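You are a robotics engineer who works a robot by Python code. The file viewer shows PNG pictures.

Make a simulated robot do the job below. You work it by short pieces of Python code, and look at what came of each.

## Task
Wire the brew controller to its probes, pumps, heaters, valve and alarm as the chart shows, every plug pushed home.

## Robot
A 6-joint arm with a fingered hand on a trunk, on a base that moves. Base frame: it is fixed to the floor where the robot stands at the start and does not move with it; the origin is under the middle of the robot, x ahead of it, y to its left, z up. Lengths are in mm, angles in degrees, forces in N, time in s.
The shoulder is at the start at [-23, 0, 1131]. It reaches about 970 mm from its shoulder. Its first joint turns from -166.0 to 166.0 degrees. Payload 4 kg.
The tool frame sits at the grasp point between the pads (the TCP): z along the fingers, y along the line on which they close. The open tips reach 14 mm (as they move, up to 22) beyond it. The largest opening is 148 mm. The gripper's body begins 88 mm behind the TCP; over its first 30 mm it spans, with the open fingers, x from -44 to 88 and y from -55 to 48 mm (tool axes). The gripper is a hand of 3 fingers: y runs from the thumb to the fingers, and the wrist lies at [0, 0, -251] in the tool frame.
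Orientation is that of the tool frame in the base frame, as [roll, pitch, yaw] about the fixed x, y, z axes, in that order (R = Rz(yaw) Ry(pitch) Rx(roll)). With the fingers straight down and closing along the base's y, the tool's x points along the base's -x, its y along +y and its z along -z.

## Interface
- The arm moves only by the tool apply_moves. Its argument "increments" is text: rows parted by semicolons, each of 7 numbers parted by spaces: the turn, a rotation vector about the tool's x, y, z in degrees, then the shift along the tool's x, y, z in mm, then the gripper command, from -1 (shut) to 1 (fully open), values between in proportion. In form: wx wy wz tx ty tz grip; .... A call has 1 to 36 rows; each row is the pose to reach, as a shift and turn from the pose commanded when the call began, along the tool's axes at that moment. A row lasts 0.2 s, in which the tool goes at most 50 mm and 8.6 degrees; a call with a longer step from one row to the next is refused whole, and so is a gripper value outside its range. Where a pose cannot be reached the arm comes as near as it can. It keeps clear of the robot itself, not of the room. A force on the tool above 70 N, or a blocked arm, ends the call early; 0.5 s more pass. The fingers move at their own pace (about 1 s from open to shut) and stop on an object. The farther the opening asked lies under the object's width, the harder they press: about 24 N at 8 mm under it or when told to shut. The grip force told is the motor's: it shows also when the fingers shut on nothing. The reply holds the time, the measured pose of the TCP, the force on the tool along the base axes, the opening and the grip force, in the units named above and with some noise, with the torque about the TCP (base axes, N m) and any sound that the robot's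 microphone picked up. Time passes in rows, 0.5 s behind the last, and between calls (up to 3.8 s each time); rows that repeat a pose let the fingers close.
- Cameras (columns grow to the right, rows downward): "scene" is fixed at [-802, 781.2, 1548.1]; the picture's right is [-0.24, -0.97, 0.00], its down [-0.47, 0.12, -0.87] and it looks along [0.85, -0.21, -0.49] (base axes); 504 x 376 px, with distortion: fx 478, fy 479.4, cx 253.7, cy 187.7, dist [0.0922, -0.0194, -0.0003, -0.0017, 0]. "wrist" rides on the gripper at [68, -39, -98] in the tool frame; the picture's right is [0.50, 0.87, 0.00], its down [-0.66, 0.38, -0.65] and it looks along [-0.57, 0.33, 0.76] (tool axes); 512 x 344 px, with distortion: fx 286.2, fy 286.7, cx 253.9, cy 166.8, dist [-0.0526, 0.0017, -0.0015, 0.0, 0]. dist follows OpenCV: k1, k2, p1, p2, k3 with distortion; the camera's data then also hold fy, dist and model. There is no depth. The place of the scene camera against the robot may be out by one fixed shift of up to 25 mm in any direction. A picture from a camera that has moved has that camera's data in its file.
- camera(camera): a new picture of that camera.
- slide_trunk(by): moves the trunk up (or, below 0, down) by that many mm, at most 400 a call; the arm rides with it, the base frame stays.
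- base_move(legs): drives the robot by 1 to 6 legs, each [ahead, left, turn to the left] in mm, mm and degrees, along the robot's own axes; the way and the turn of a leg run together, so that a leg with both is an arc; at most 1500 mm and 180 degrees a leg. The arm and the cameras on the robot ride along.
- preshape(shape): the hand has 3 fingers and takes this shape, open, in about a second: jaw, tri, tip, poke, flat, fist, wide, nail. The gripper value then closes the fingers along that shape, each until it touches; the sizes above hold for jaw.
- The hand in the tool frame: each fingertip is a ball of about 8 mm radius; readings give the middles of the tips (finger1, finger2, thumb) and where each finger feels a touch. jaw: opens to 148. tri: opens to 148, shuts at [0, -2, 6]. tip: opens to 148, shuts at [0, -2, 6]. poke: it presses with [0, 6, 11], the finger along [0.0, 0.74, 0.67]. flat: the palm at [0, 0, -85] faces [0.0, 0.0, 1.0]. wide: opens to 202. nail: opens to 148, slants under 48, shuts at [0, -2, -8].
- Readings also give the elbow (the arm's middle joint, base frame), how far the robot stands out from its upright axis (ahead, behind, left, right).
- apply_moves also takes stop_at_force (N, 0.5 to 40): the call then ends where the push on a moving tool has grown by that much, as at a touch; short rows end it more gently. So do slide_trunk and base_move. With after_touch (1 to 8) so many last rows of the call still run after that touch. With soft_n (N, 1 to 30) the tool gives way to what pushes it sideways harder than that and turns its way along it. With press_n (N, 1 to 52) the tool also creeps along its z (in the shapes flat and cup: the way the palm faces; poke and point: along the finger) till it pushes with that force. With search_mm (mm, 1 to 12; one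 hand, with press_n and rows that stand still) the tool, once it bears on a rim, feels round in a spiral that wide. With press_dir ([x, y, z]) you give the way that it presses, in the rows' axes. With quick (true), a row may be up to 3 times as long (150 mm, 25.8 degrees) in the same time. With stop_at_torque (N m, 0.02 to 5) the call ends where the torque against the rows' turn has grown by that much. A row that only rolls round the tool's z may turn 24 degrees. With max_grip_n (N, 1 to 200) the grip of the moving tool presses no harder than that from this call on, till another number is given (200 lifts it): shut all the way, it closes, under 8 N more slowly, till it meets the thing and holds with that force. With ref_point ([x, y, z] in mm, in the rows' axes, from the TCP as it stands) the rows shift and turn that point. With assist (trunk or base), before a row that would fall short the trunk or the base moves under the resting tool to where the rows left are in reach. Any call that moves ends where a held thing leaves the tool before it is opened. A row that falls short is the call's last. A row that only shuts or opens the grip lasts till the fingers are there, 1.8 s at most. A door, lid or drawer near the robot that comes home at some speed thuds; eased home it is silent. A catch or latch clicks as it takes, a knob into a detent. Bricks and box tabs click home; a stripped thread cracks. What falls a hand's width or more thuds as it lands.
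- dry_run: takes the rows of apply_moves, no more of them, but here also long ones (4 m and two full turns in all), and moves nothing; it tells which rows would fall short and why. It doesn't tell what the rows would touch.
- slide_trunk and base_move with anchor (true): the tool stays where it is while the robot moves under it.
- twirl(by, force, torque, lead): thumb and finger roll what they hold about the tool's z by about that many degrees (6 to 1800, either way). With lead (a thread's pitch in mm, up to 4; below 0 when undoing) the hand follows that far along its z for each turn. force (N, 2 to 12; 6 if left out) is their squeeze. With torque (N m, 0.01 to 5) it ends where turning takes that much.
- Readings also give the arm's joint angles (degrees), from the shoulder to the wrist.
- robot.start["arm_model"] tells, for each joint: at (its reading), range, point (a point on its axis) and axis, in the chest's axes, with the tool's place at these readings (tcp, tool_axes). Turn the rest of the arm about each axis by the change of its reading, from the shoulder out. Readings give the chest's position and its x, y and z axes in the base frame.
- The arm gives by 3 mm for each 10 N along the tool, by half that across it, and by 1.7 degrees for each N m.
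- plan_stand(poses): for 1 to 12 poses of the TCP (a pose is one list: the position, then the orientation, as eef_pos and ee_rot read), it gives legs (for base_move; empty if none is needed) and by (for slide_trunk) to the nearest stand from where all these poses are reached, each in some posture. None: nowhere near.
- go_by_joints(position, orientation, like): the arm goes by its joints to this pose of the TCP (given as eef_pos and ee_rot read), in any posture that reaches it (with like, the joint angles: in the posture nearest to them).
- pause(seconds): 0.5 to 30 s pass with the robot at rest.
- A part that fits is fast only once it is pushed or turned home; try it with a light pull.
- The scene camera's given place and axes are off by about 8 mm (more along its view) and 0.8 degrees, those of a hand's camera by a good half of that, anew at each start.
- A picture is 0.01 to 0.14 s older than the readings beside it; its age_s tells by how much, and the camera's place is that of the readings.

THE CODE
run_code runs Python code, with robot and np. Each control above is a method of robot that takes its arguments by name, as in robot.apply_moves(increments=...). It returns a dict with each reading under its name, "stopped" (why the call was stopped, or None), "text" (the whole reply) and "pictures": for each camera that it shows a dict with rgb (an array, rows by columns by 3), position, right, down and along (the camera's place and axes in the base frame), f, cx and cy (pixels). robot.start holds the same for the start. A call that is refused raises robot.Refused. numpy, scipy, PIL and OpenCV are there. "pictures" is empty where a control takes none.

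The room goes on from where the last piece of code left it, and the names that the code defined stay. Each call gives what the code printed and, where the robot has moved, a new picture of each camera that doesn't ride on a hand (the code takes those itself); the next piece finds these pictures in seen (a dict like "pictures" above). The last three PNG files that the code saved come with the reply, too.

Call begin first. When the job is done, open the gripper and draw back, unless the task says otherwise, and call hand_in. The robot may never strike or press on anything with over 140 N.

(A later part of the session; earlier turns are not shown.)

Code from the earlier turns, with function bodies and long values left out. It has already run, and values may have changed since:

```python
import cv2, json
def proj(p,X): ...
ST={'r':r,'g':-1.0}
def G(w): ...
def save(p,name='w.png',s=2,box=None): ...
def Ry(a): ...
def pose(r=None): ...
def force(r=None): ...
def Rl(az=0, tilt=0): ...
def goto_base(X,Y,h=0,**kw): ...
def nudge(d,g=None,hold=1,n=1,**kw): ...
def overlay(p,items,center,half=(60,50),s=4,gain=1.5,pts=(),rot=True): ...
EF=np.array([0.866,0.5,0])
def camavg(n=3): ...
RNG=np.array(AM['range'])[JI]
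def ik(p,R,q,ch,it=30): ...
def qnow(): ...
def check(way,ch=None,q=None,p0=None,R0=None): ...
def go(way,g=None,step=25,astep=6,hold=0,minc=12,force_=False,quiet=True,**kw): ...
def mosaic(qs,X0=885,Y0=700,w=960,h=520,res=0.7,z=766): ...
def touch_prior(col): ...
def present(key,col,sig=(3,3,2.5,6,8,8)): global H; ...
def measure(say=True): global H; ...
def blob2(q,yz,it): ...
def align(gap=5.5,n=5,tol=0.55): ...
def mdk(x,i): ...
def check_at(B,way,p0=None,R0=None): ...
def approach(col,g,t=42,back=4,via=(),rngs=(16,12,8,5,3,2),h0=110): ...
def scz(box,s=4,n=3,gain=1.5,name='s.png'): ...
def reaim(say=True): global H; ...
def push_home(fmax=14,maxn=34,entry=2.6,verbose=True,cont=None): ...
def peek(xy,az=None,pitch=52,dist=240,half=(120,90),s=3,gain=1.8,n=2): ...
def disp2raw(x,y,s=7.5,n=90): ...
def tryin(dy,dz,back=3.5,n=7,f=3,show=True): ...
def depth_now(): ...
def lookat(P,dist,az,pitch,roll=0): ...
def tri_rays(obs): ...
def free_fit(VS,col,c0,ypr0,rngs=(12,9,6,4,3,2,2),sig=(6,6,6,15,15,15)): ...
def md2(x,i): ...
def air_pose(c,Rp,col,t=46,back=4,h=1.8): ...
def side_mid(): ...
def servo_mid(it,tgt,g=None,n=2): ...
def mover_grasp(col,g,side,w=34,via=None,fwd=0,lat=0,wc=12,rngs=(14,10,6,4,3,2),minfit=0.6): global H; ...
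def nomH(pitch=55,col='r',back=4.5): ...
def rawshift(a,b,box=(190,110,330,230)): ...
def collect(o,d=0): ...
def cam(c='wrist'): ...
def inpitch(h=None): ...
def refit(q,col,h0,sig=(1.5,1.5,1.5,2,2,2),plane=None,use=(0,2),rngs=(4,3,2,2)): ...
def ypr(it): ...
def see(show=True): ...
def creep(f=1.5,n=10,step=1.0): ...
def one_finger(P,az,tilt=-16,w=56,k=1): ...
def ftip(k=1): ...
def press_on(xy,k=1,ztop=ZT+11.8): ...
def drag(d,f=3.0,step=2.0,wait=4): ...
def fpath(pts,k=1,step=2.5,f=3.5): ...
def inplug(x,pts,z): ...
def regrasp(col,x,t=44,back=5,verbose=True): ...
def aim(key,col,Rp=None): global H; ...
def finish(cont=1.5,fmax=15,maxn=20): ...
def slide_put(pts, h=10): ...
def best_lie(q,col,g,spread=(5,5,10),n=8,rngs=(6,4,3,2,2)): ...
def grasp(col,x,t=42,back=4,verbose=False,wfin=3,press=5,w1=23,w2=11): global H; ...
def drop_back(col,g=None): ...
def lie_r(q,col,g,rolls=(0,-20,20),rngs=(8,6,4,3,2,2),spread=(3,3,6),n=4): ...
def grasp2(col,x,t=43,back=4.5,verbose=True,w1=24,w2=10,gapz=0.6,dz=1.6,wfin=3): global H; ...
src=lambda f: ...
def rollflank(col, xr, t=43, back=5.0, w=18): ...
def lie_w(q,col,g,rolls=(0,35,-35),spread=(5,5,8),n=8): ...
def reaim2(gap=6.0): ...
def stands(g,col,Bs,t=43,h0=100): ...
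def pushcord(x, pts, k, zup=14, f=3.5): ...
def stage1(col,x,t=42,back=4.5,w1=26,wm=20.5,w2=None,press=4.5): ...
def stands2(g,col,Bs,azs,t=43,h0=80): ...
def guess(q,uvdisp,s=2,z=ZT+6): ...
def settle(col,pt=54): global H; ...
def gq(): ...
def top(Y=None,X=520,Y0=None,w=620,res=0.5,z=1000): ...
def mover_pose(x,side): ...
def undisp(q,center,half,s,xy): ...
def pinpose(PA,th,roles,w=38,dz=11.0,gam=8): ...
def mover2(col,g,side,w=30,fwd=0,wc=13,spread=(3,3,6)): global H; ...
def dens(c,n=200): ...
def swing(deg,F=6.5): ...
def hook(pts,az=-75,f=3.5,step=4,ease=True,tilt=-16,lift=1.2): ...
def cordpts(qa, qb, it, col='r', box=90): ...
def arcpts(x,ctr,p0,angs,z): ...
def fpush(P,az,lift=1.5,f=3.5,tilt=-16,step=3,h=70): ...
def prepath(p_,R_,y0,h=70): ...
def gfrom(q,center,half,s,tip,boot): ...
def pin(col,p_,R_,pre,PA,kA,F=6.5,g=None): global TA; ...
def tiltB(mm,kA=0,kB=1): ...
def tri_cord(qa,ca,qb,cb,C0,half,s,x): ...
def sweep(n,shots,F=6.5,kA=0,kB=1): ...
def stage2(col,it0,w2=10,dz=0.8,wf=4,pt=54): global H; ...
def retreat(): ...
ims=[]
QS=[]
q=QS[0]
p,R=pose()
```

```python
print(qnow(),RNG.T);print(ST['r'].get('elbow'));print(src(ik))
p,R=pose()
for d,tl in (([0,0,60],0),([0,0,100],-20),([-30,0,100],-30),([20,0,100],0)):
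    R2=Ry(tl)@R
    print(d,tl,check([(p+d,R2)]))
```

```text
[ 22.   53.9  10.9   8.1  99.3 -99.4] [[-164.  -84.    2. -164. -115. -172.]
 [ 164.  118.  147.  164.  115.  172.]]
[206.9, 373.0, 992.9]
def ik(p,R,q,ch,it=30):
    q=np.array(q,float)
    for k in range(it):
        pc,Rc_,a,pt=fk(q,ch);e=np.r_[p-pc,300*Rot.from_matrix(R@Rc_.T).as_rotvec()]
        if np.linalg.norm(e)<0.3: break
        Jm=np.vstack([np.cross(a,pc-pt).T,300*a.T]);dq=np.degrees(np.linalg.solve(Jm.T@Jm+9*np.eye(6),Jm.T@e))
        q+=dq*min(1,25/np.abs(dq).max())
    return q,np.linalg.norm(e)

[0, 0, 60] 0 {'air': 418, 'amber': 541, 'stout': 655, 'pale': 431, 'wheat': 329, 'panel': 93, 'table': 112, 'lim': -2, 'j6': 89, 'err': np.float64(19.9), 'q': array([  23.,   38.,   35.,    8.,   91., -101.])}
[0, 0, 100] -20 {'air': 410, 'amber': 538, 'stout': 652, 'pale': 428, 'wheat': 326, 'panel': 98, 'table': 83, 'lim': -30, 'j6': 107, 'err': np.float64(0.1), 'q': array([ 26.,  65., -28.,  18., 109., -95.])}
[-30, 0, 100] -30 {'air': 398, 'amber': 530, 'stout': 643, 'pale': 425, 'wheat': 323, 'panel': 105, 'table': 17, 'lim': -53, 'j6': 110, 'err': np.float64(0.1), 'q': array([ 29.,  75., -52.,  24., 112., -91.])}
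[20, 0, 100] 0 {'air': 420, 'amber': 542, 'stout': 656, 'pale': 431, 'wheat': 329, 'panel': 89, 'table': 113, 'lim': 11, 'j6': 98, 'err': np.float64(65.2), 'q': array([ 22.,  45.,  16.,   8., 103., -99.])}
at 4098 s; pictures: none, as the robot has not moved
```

```python
p,R=pose()
q0=qnow().copy();q0[1]-=6;q0[2]+=12
print(check([(p+[-40,10,30],R),(p+[-90,30,90],R)],q=q0))
go([(p+[-40,10,30],R)],step=10,force_=True,stop_at_force=3);print(qnow())
go([(p+[-90,30,90],R)],step=25);print(qnow())
go([((530,190,900),Rl(0,-3))],g=1,step=35,hold=3);q=camavg(3)
save(mosaic([q],X0=800,Y0=340,w=300,h=260,res=0.25),'o.png',1)
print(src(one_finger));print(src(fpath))
```

```text
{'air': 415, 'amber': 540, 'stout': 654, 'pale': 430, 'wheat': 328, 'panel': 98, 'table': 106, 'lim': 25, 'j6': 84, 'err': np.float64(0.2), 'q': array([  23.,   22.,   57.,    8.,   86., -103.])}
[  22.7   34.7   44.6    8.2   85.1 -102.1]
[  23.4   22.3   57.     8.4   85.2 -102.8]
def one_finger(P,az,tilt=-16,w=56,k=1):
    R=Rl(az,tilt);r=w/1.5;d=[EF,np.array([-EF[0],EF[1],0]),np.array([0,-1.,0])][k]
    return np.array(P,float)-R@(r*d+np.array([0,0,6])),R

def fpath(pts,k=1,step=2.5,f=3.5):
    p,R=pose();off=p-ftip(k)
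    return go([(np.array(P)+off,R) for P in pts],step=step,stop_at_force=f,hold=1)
at 4104 s; pictures: scene, o.png
```

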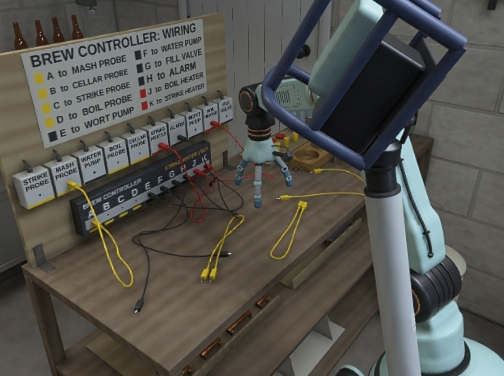

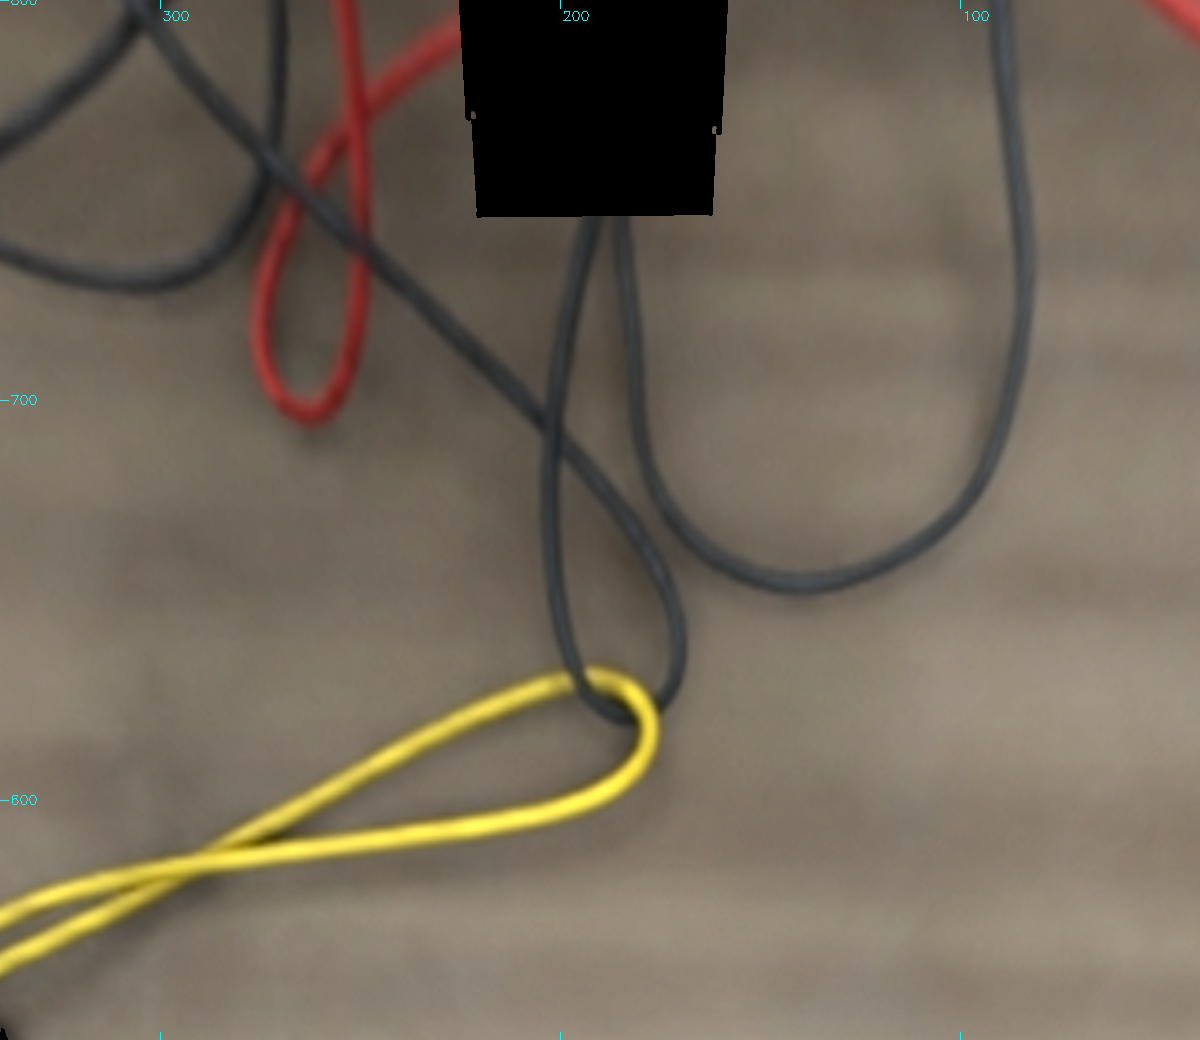

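```python
P=np.r_[648,186,769.]
for az in (-75,-45,0):
    p1,R1=one_finger(P,az);print(az,p1,check([(p1+[0,0,110],R1),(p1,R1),(p1+[-150,-30,0],R1)]))
    for k,d in enumerate([EF,np.array([-EF[0],EF[1],0]),np.array([0,-1.,0])]): print('   ',k,p1+R1@(56/1.5*d+[0,0,6]))
```

```text
-75 [639.14 219.07 785.06] {'air': 430, 'amber': 571, 'stout': 682, 'pale': 475, 'wheat': 374, 'panel': 127, 'table': 28, 'lim': 23, 'j6': 63, 'err': np.float64(0.0), 'q': array([ 22.,  12., 103.,  20.,  64., -18.])}
    0 [665.3  246.36 784.44]
    1 [648. 186. 769.]
    2 [602.84 229.63 784.44]
-45 [623.79 210.21 785.06] {'air': 441, 'amber': 581, 'stout': 692, 'pale': 483, 'wheat': 381, 'panel': 112, 'table': 28, 'lim': 15, 'j6': 68, 'err': np.float64(0.0), 'q': array([ 21.,  13., 101.,  12.,  69., -42.])}
    0 [632.8  246.92 784.44]
    1 [648. 186. 769.]
    2 [587.07 201.2  784.44]
0 [613.77 186.   785.06] {'air': 467, 'amber': 606, 'stout': 717, 'pale': 507, 'wheat': 405, 'panel': 102, 'table': 28, 'lim': 12, 'j6': 68, 'err': np.float64(0.1), 'q': array([ 17.,  13., 100.,  -1.,  69., -77.])}
    0 [594.17 218.33 784.44]
    1 [648. 186. 769.]
    2 [594.17 153.67 784.44]
at 4104 s; pictures: none, as the robot has not moved
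```

```python
hook([(648,186),(590,180)],az=0,f=2.5,step=3,ease=False)
q=camavg(2)
save(np.clip(q['rgb'][::-1,::-1]*1.7,0,255).astype(np.uint8),'w.png',2.5)
scz((170,150,270,260),s=9,n=4,gain=1.7)
```

```text
z 8.866096132671487 [-0.18  0.08  0.01]
STOPPED: stopped in row 16: the force on the tool changed by as much as was asked; the commanded pose now lies on the row's line, as far along as the tool got
stopped in row 16: the force on the tool changed by as much as was asked; the commanded pose now lies on the row's line, as far along as the tool got [610.03 181.2  768.62] [2.05 1.2  0.9 ]
at 4120 s; pictures: scene, w.png, s.png
```

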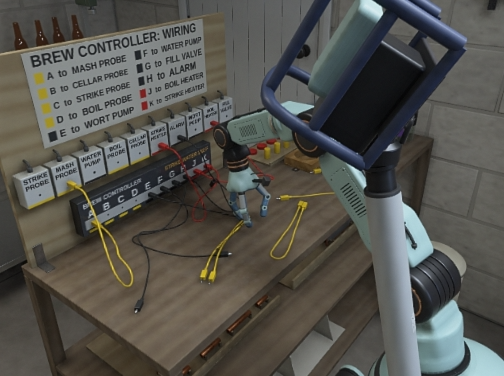

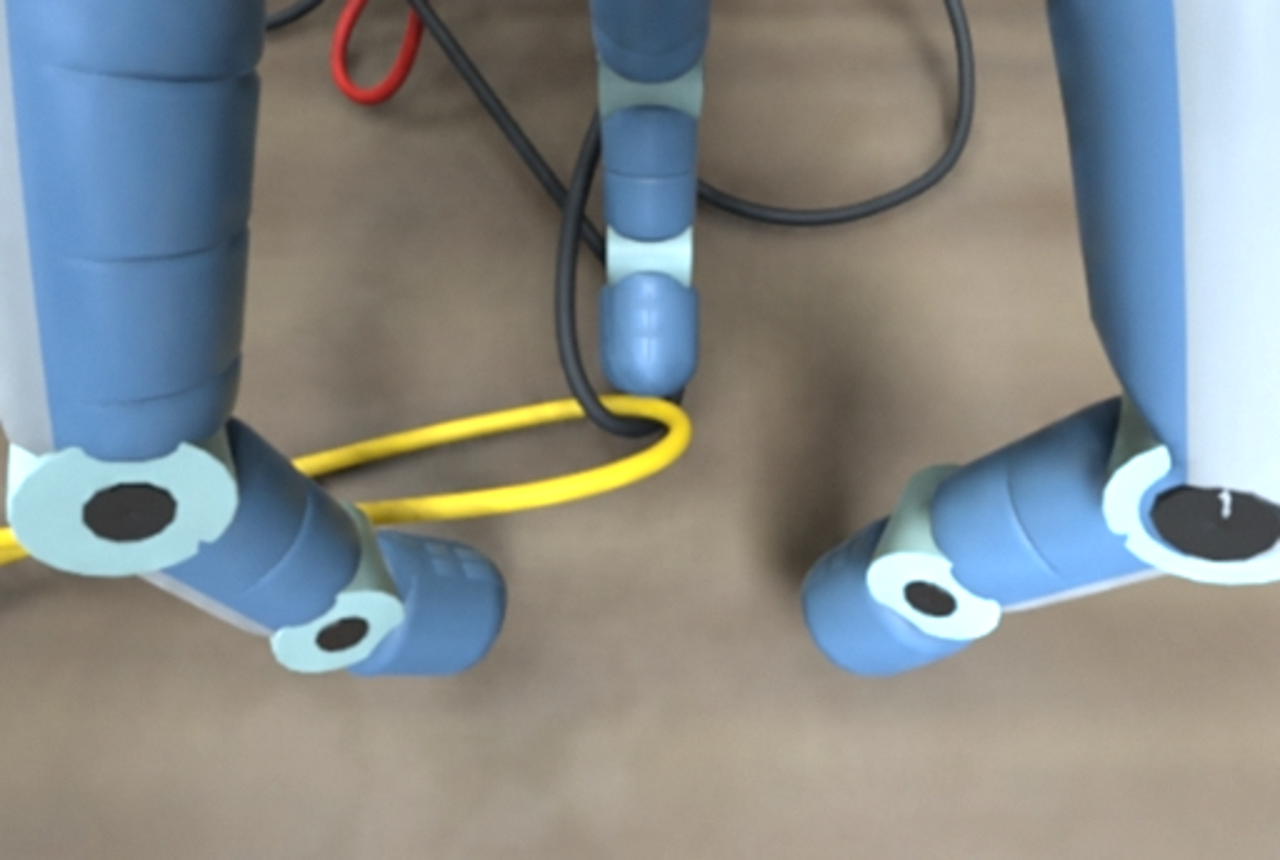

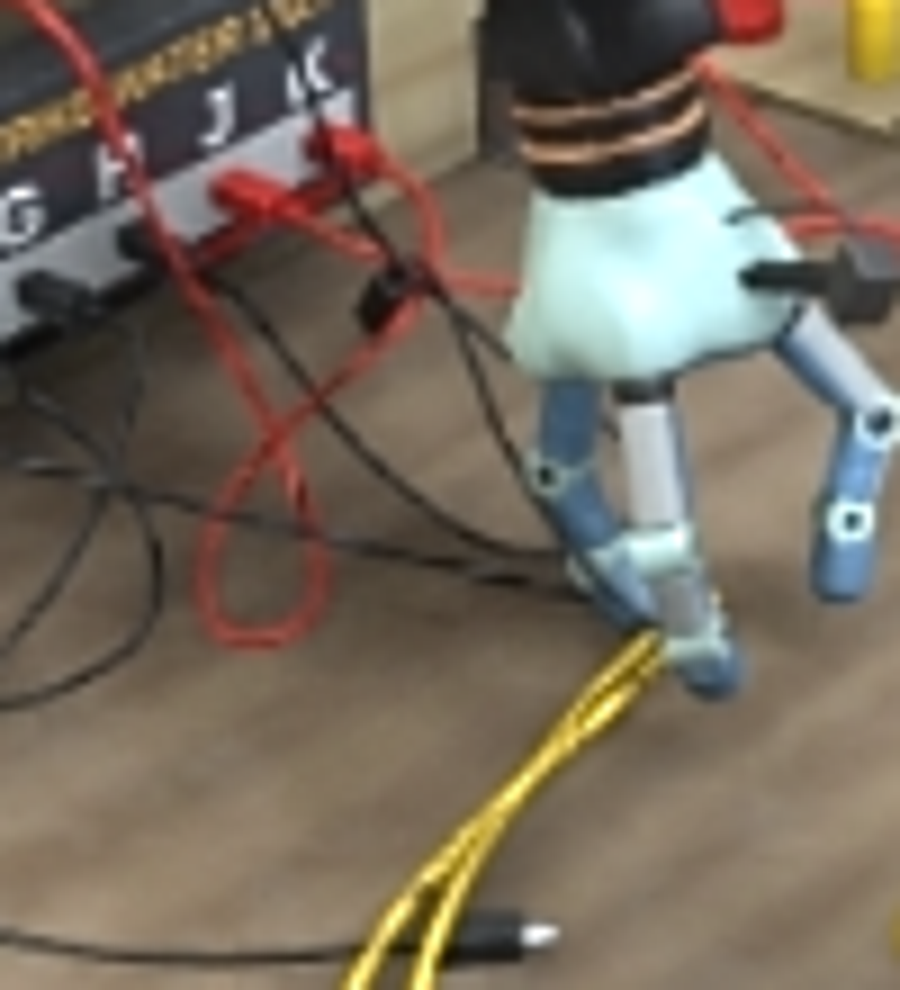

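```python
nudge([1.5,1,1.2],hold=1);print(force(),ftip())
z=ftip()[2];E0=np.array([810,320.]);r0=np.linalg.norm(ftip()[:2]-E0)-1;a0=np.arctan2(*(ftip()[:2]-E0)[::-1])%(2*np.pi)
pts=[np.r_[E0+r0*np.array([np.cos(a),np.sin(a)]),z] for a in a0-np.radians([5,10,15])]
print(pts)
r=fpath(pts,step=3,f=2.5);print(r['stopped'],ftip(),force())
q=camavg(2)
save(np.clip(q['rgb'][::-1,::-1]*1.7,0,255).astype(np.uint8),'w.png',2.5)
scz((170,150,270,260),s=9,n=4,gain=1.7)
```

```text
[1.88 0.32 1.  ] [610.6  180.12 770.83]
[array([600.03, 198.54, 770.83]), array([590.24, 217.3 , 770.83]), array([582.13, 236.84, 770.83])]
None [583.16 239.61 770.09] [ 0.29 -0.6   0.7 ]
at 4126 s; pictures: scene, w.png, s.png
```

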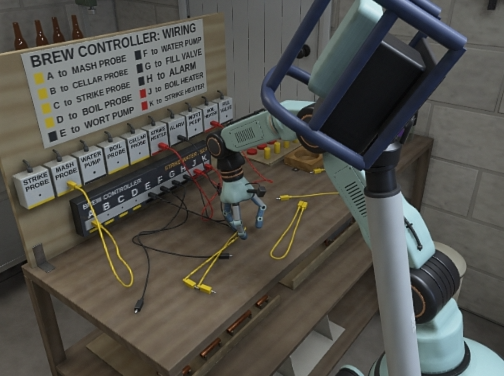

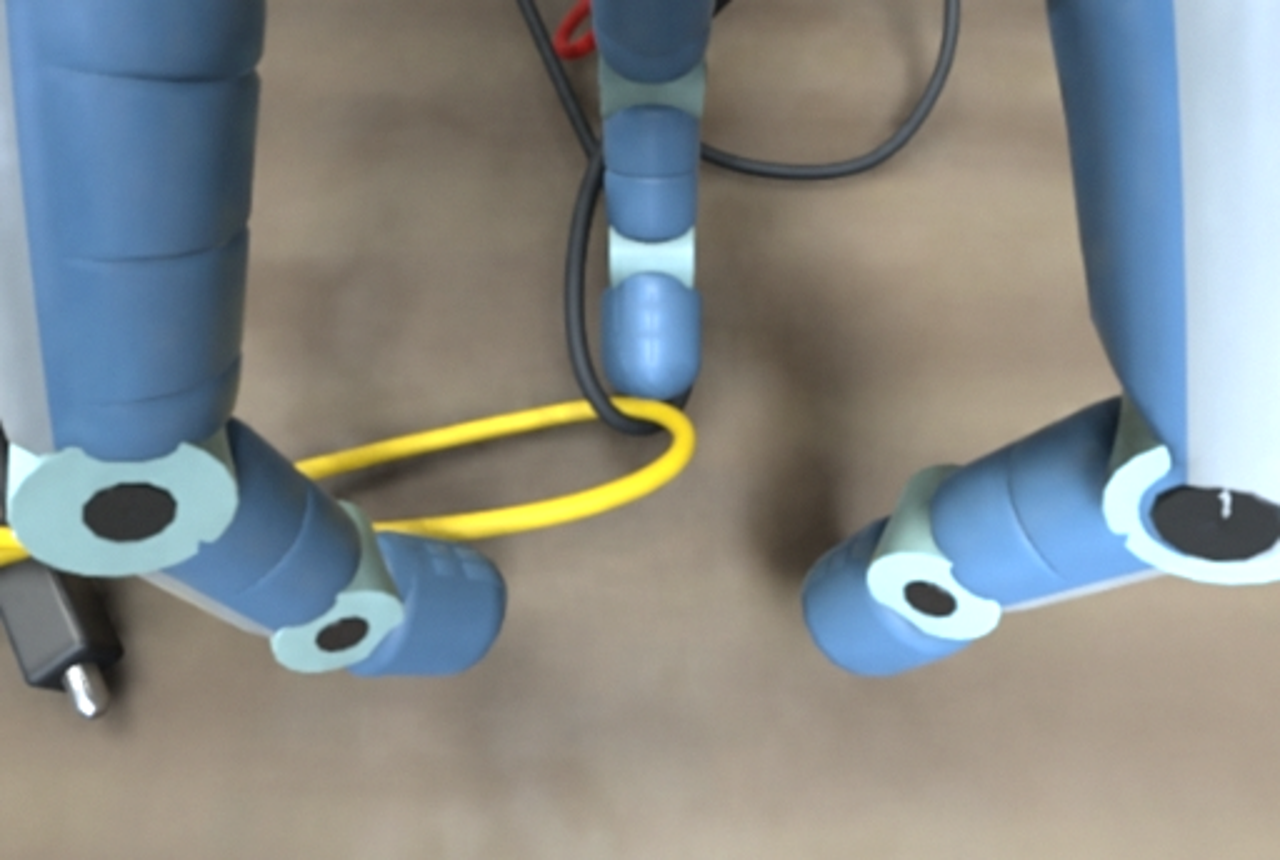

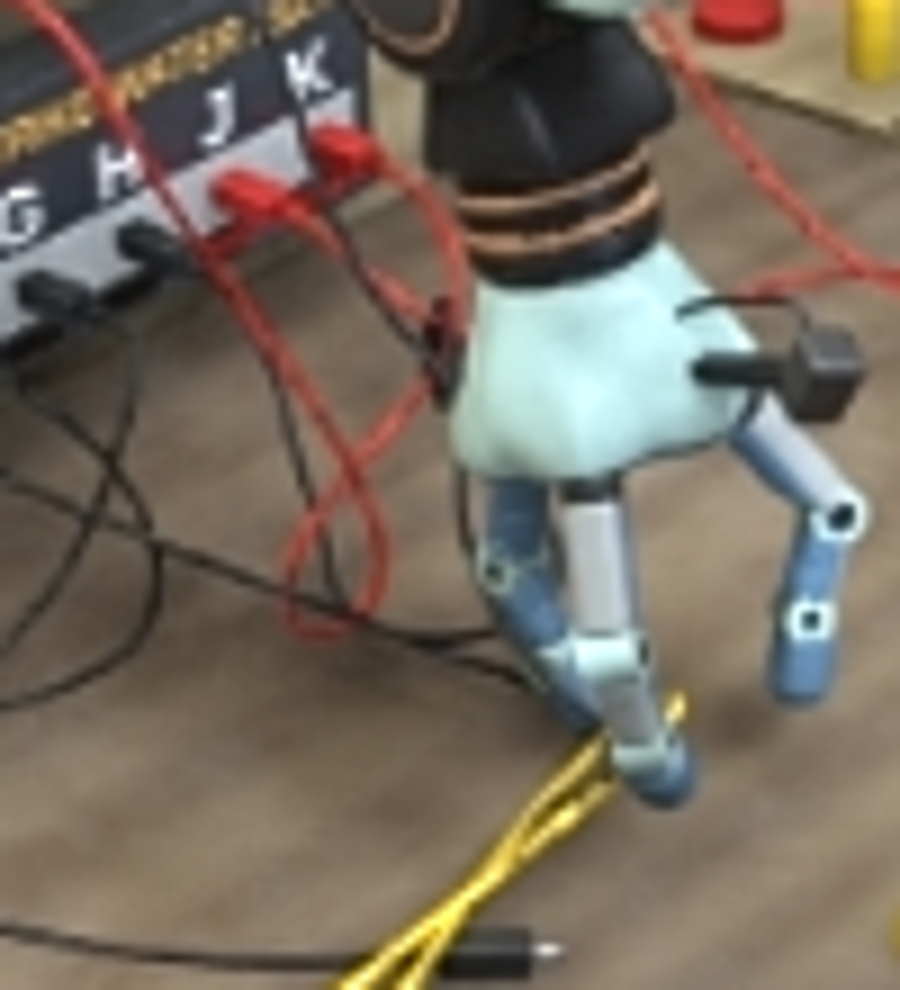

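```python
pts=[np.r_[E0+r0*np.array([np.cos(a),np.sin(a)]),z] for a in a0-np.radians([19,23])]
r=fpath(pts,step=3,f=2.0);print(r['stopped'],ftip(),force())
q=camavg(2)
save(np.clip(q['rgb'][::-1,::-1]*1.7,0,255).astype(np.uint8),'w.png',2.5)
scz((150,130,270,270),s=8,n=4,gain=1.7)
```

```text
None [570.96 269.04 770.79] [ 1.58 -0.08 -0.1 ]
at 4129 s; pictures: scene, w.png, s.png
```

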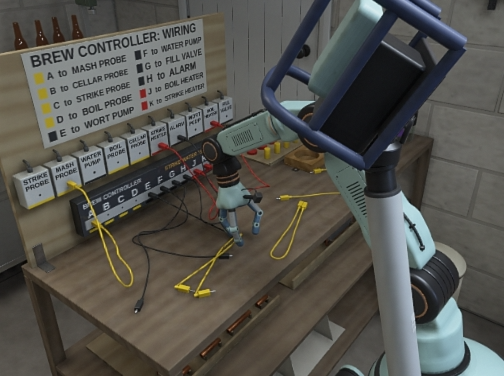

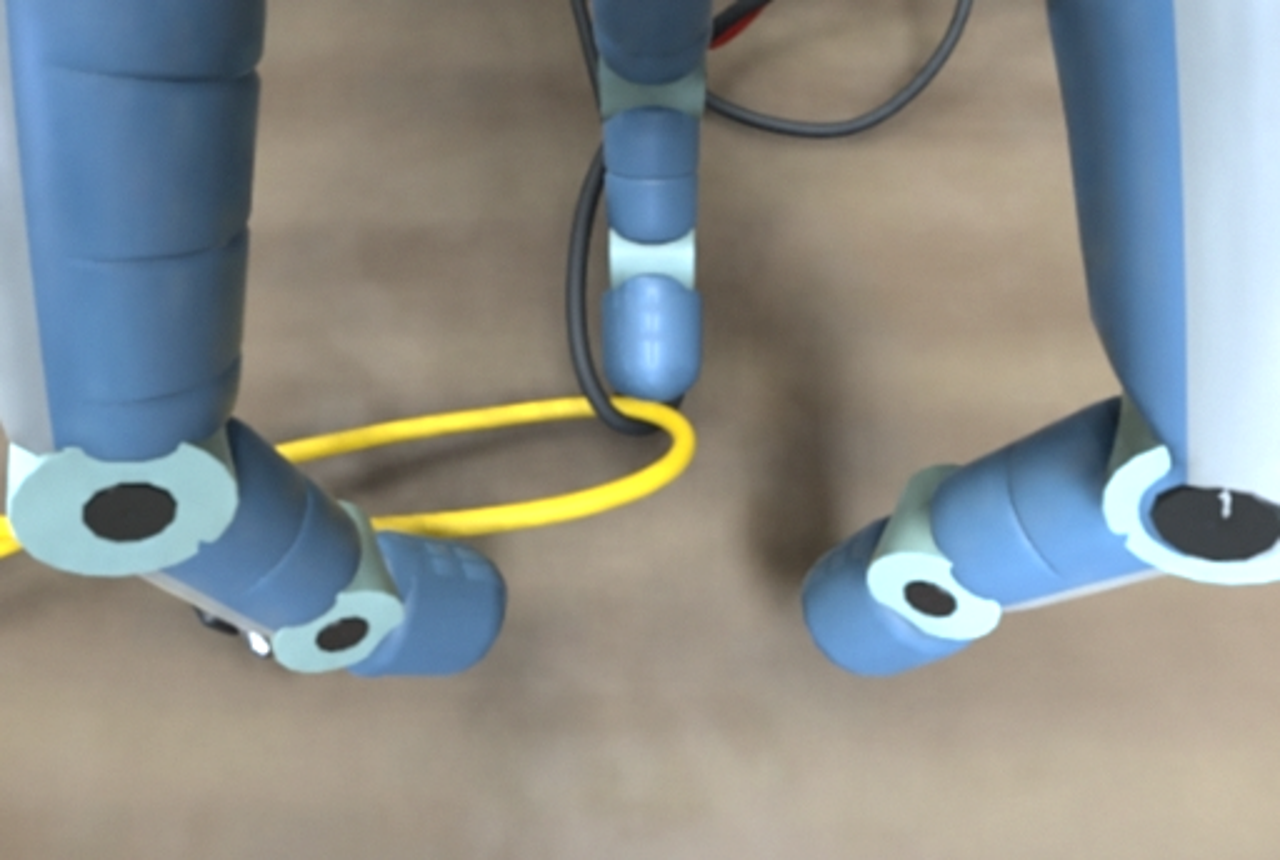

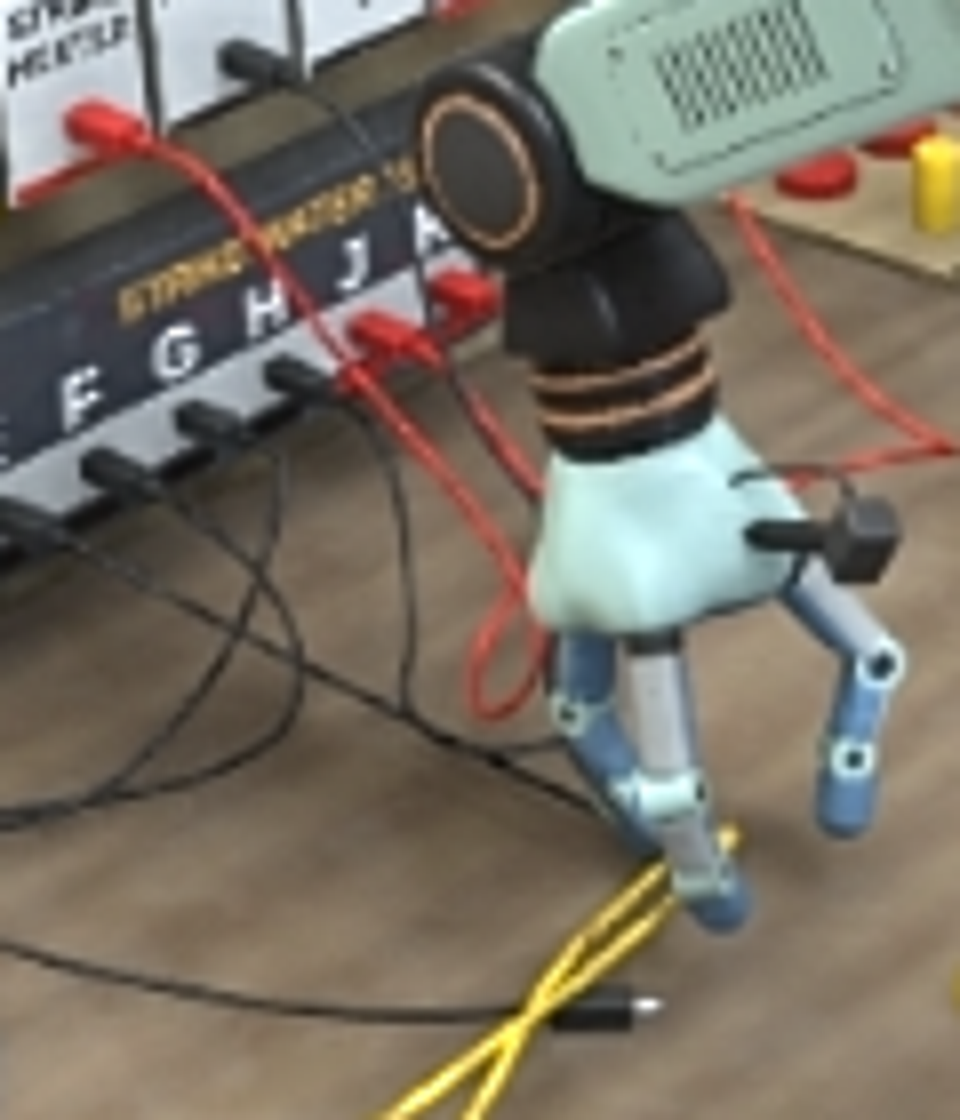

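```python
nudge([10,-4,1],n=3,hold=0);nudge([0,0,70],n=5,hold=1)
go([((560,220,930),Rl(-5,-3))],g=1,step=25,hold=3);q=camavg(3)
save(np.clip(q['rgb'][::-1,::-1]*1.7,0,255).astype(np.uint8),'w.png',3)
scz((150,130,270,300),s=7,n=4,gain=1.7)
```

```text
at 4133 s; pictures: scene, w.png, s.png
```

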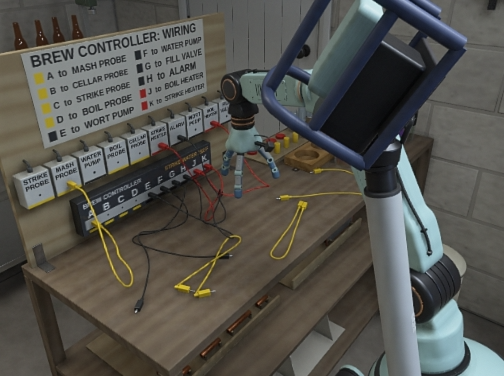

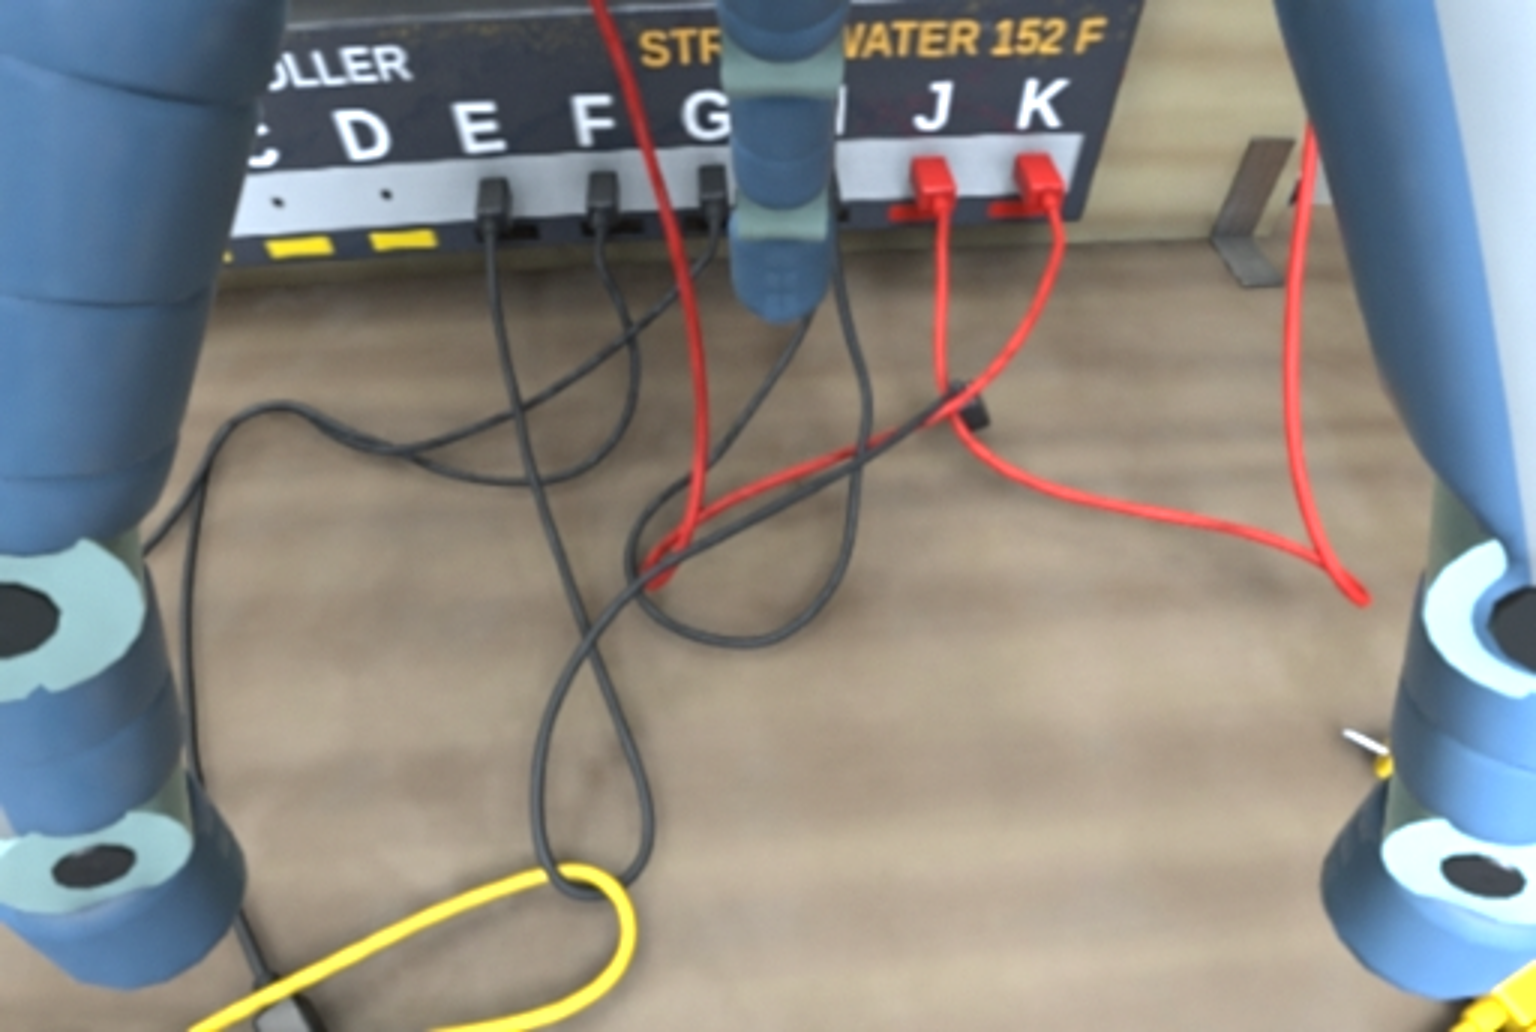

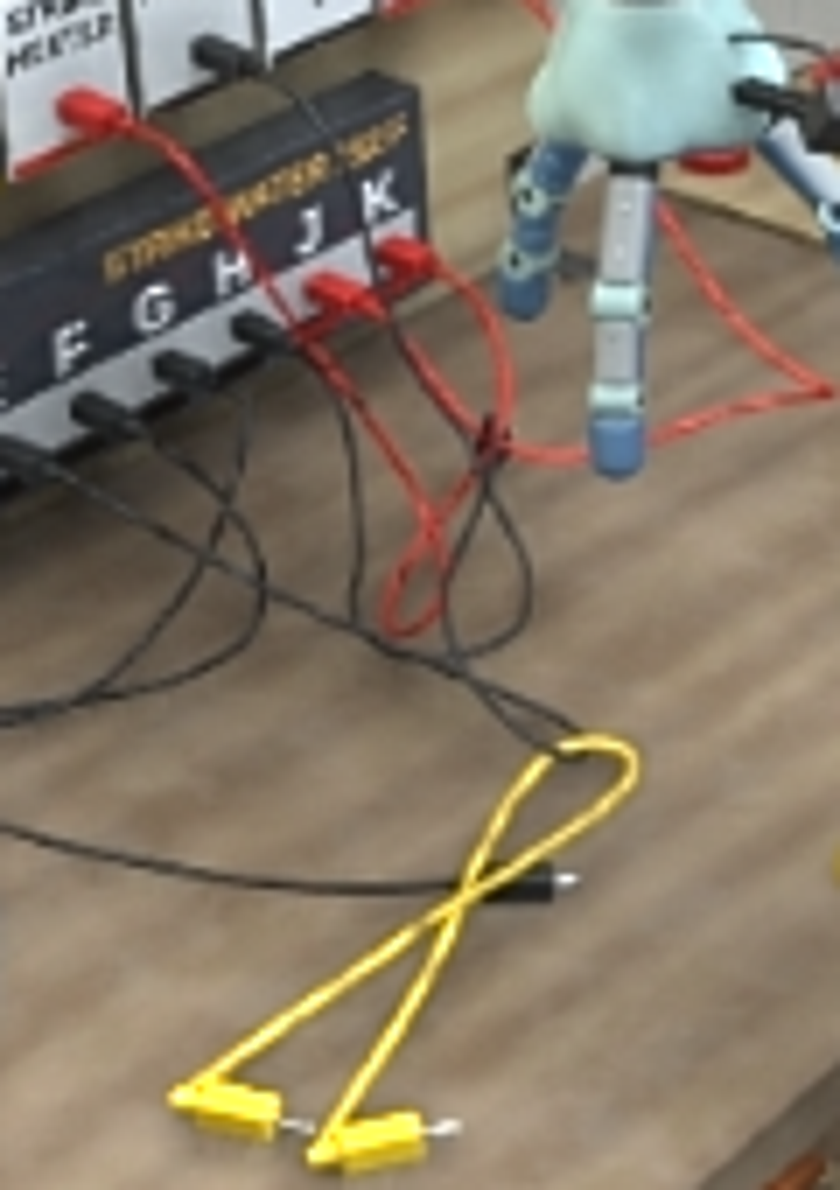

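```python
ims=[];QS=[]
for P_,az,tl in (((640,130,900),0,-3),((660,80,880),35,8),((650,190,900),-35,0)):
    try:
        go([(P_,Rl(az,tl))],g=1,step=20,hold=3,stop_at_force=2);q=camavg(3);QS.append(q)
        ims.append(overlay(q,[],np.r_[755,135,795],(60,60),4,gain=2.0))
    except Exception as e: print(e)
save(np.hstack(ims))
```

```text
at 4147 s; pictures: scene
```

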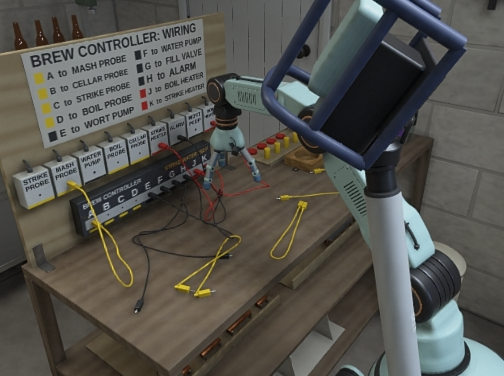

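```python
print([i.shape for i in ims],pose()[0],force());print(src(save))
save(np.hstack(ims),'c.png',0.7)
```

```text
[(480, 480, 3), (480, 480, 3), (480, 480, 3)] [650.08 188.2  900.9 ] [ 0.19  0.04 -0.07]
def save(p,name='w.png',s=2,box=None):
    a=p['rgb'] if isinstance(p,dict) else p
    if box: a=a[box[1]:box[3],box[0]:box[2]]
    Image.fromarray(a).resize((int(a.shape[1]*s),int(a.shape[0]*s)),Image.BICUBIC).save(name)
at 4147 s; pictures: c.png
```

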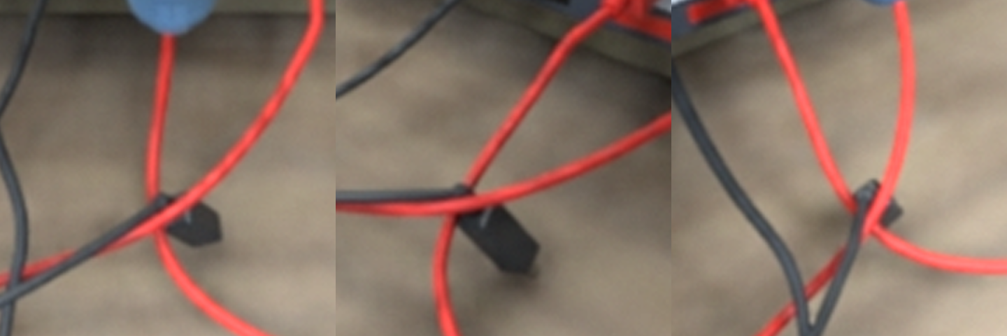

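```python
for P_,az,tl in (((590,170,900),-5,5),((600,120,860),20,12)):
    go([(P_,Rl(az,tl))],g=1,step=20,hold=3,stop_at_force=2);QS.append(camavg(3))
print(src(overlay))
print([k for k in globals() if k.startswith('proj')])
save(np.vstack([np.hstack([np.clip(q['rgb'][::-1,::-1]*1.7,0,255).astype(np.uint8) for q in QS[i:i+2]]) for i in (0,3)]),'c.png',1.4)
```

```text
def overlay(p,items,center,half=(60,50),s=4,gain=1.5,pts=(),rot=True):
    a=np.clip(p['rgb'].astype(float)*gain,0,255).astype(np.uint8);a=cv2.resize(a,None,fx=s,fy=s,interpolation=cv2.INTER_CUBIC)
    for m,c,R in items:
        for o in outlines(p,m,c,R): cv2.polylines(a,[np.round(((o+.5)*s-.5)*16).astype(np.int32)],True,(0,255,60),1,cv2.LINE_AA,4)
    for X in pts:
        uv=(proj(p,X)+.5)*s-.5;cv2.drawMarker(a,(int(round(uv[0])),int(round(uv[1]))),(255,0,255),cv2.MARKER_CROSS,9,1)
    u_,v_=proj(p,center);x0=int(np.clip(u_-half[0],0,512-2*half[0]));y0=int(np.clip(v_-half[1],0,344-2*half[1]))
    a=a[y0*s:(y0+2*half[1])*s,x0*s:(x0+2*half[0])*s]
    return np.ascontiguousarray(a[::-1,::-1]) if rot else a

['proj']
at 4153 s; pictures: scene, c.png
```

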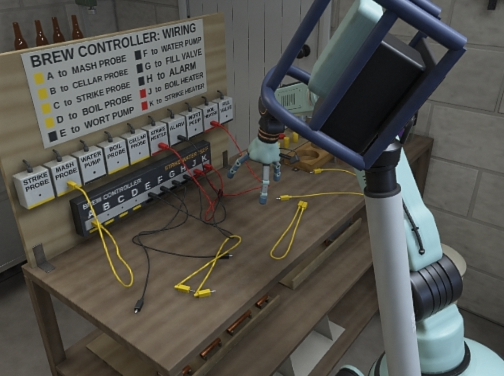

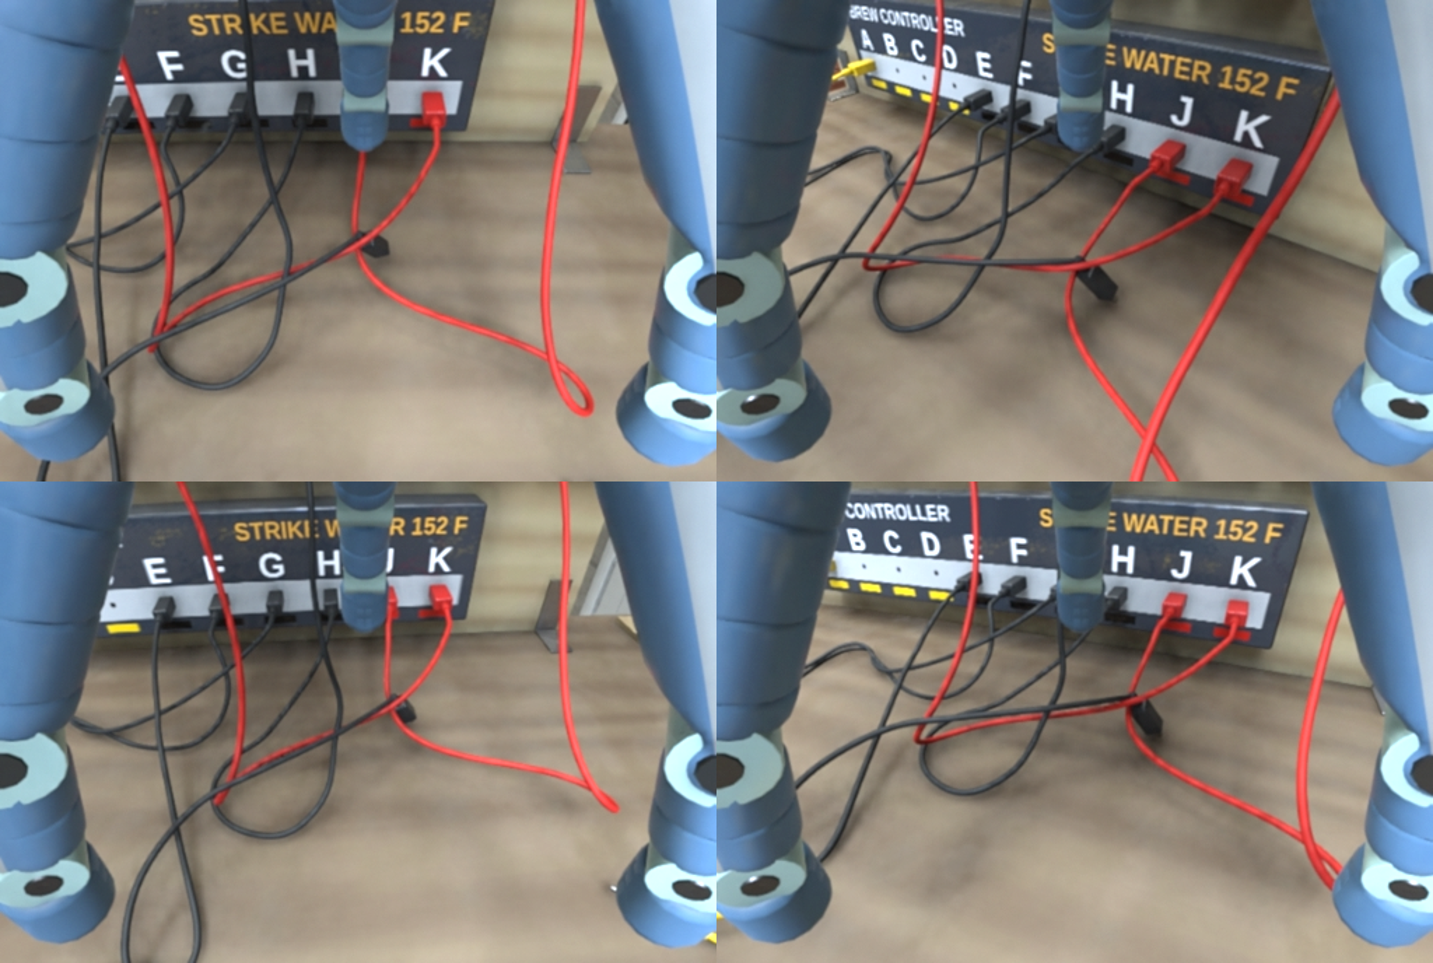

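```python
from scipy import ndimage as ndi
def carve(QS,box,res=1.5):
    g=np.stack(np.meshgrid(*[np.arange(a,b,res) for a,b in box],indexing='ij'),-1);P=g.reshape(-1,3)
    K=[];Rr=[];V=[]
    for q in QS:
        a=q['rgb'].astype(float);L=a.mean(2)
        blue=ndi.binary_dilation((a[...,2]-a[...,0]>22)|((a[...,1]-a[...,0]>18)),iterations=2)
        bg=ndi.grey_closing(L,size=(15,15))
        red=(a[...,0]>1.7*a[...,1])&(a[...,0]>60)
        dark=(L<0.72*bg)&(a[...,0]-a[...,2]<10)&~red
        red=ndi.binary_dilation(red,iterations=1);dark=ndi.binary_dilation(dark,iterations=1)
        uv=proj(q,P);u=np.round(uv[:,0]).astype(int);v=np.round(uv[:,1]).astype(int)
        ok=(u>=0)&(u<512)&(v>=0)&(v<344);u=u.clip(0,511);v=v.clip(0,343);ok&=~blue[v,u]
        K.append(dark[v,u]&ok);Rr.append(red[v,u]&ok);V.append(ok)
    K=np.array(K);Rr=np.array(Rr);V=np.array(V);n=V.sum(0)
    k=(n>=3)&((K|Rr).sum(0)==n)&(K.sum(0)>=np.maximum(n-1,3));r=(n>=3)&((K|Rr).sum(0)==n)&(Rr.sum(0)>=np.maximum(n-1,3))
    return P[k],P[r]
Pk,Pr=carve(QS,((620,820),(60,300),(761,880)))
print(len(Pk),len(Pr))
def plot3(Pk,Pr,box,s=4):
    (x0,x1),(y0,y1),(z0,z1)=box
    A=np.full((int((x1-x0)*s),int((y1-y0)*s),3),255,np.uint8);B=np.full((int((z1-z0)*s),int((y1-y0)*s),3),255,np.uint8)
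    for P,c in ((Pr,(255,0,0)),(Pk,(0,0,0))):
        for p in P:
            cv2.circle(A,(int((y1-p[1])*s),int((x1-p[0])*s)),2,c,-1);cv2.circle(B,(int((y1-p[1])*s),int((z1-p[2])*s)),2,c,-1)
    for I,hi,lo in ((A,x1,x0),(B,z1,z0)):
        for y in range(int(y0/20+1)*20,int(y1),20): cv2.line(I,(int((y1-y)*s),0),(int((y1-y)*s),9999),(0,200,200),1);cv2.putText(I,str(y),(int((y1-y)*s)+2,12),0,.45,(0,0,255))
        for x in range(int(lo/20+1)*20,int(hi),20): cv2.line(I,(0,int((hi-x)*s)),(9999,int((hi-x)*s)),(0,200,200),1);cv2.putText(I,str(x),(2,int((hi-x)*s)-2),0,.45,(0,0,255))
    return np.vstack([A,np.zeros((4,A.shape[1],3),np.uint8),B])
save(plot3(Pk,Pr,((620,820),(60,300),(755,880))),'c.png',1)
```

```text
13944 11202
at 4153 s; pictures: c.png
```

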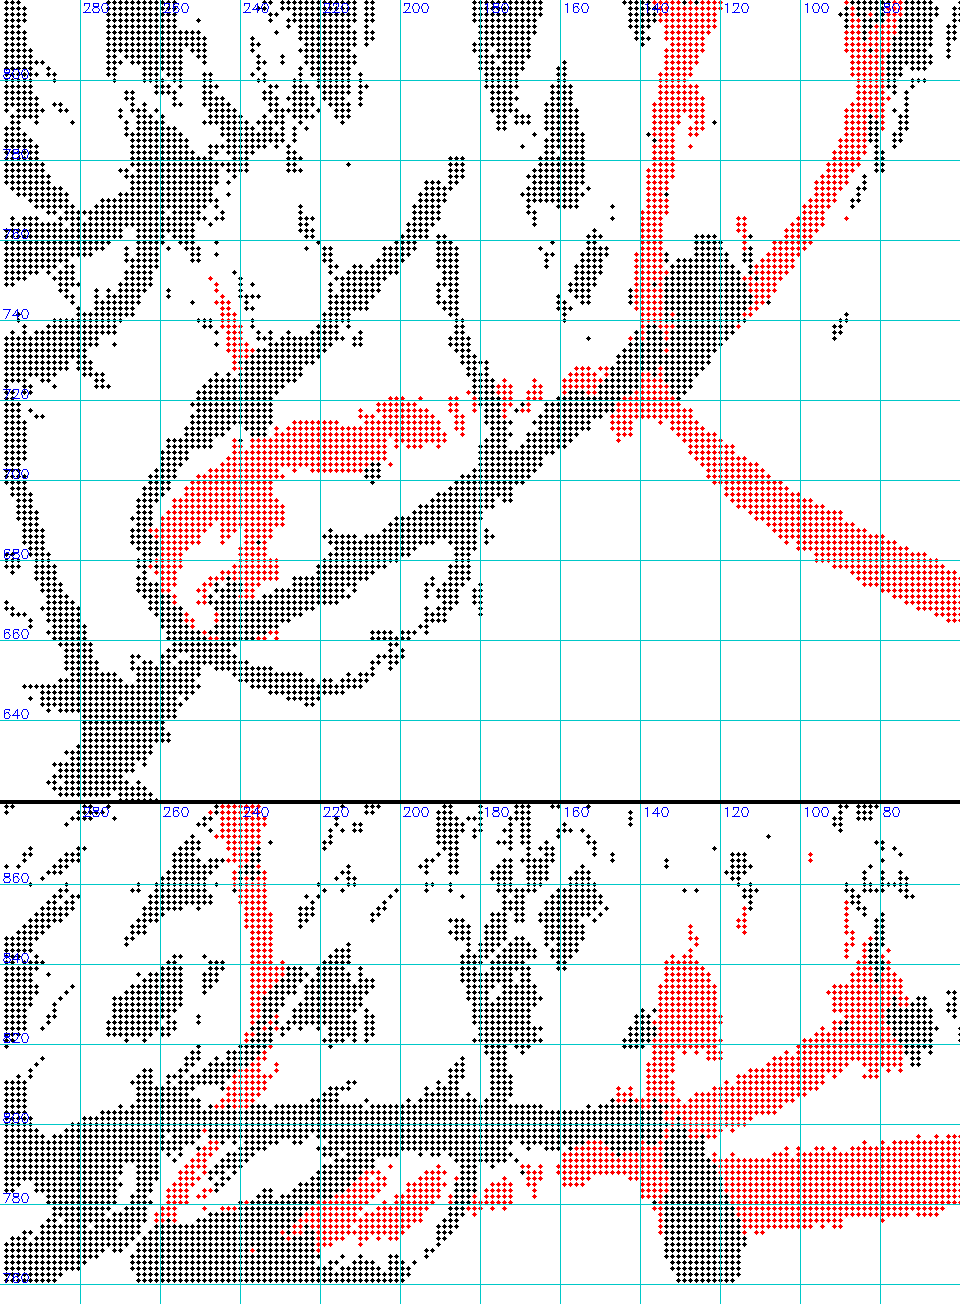

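```python
go([((560,160,980),Rl(0,0))],g=1,step=25)
goto_base(108,250)
C0=np.array([690,205.5,793.]);B0=np.array([738,128,800.])
def arcway(az=-28,t0=0,t1=25):
    v=C0-B0;L=np.linalg.norm(v[:2]);u=np.r_[v[:2]/L,0];W=[]
    for a in (0,20,40,60,80,95):
        c=B0+L*(u*np.cos(np.radians(a))+np.array([0,0,1])*np.sin(np.radians(a)))+[0,0,-7]
        R=Rl(az,t0+(t1-t0)*a/95);W.append((c-R@[0,0,6],R))
    W.append((W[-1][0]+[0,0,55],W[-1][1]));return W
W=arcway();print([w[0].round() for w in W]);print(check([(W[0][0]+[0,0,80],W[0][1])]+W))
print(Rl(-28,25)[:,2])
go([(W[0][0]+[0,0,60],W[0][1])],g=G(50),step=25,hold=3,stop_at_force=2)
q=camavg(3);t=np.array(ST['r']['fingertips']);print(t)
save(overlay(q,[],C0,(130,100),4,gain=1.8,pts=[(660,245,799),(688,200,799),(700,180,799),(715,158,799),(733,135,799)]),'c.png',1)
```

```text
base [102.75 249.34   0.05]
[array([690., 206., 799.]), array([692., 201., 830.]), array([700., 188., 857.]), array([713., 168., 878.]), array([728., 142., 888.]), array([740., 122., 889.]), array([740., 122., 944.])]
{'air': 483, 'amber': 614, 'stout': 727, 'pale': 507, 'wheat': 405, 'panel': 85, 'table': 43, 'lim': 30, 'j6': 48, 'err': np.float64(0.3), 'q': array([ 10.,  16.,  70.,  -7.,  57., -38.])}
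[ 0.37 -0.2  -0.91]
[[ 28.9  17.2   5.7]
 [-28.5  16.7   5.1]
 [ -0.2 -33.5   5.7]]
at 4164 s; pictures: scene, c.png
```

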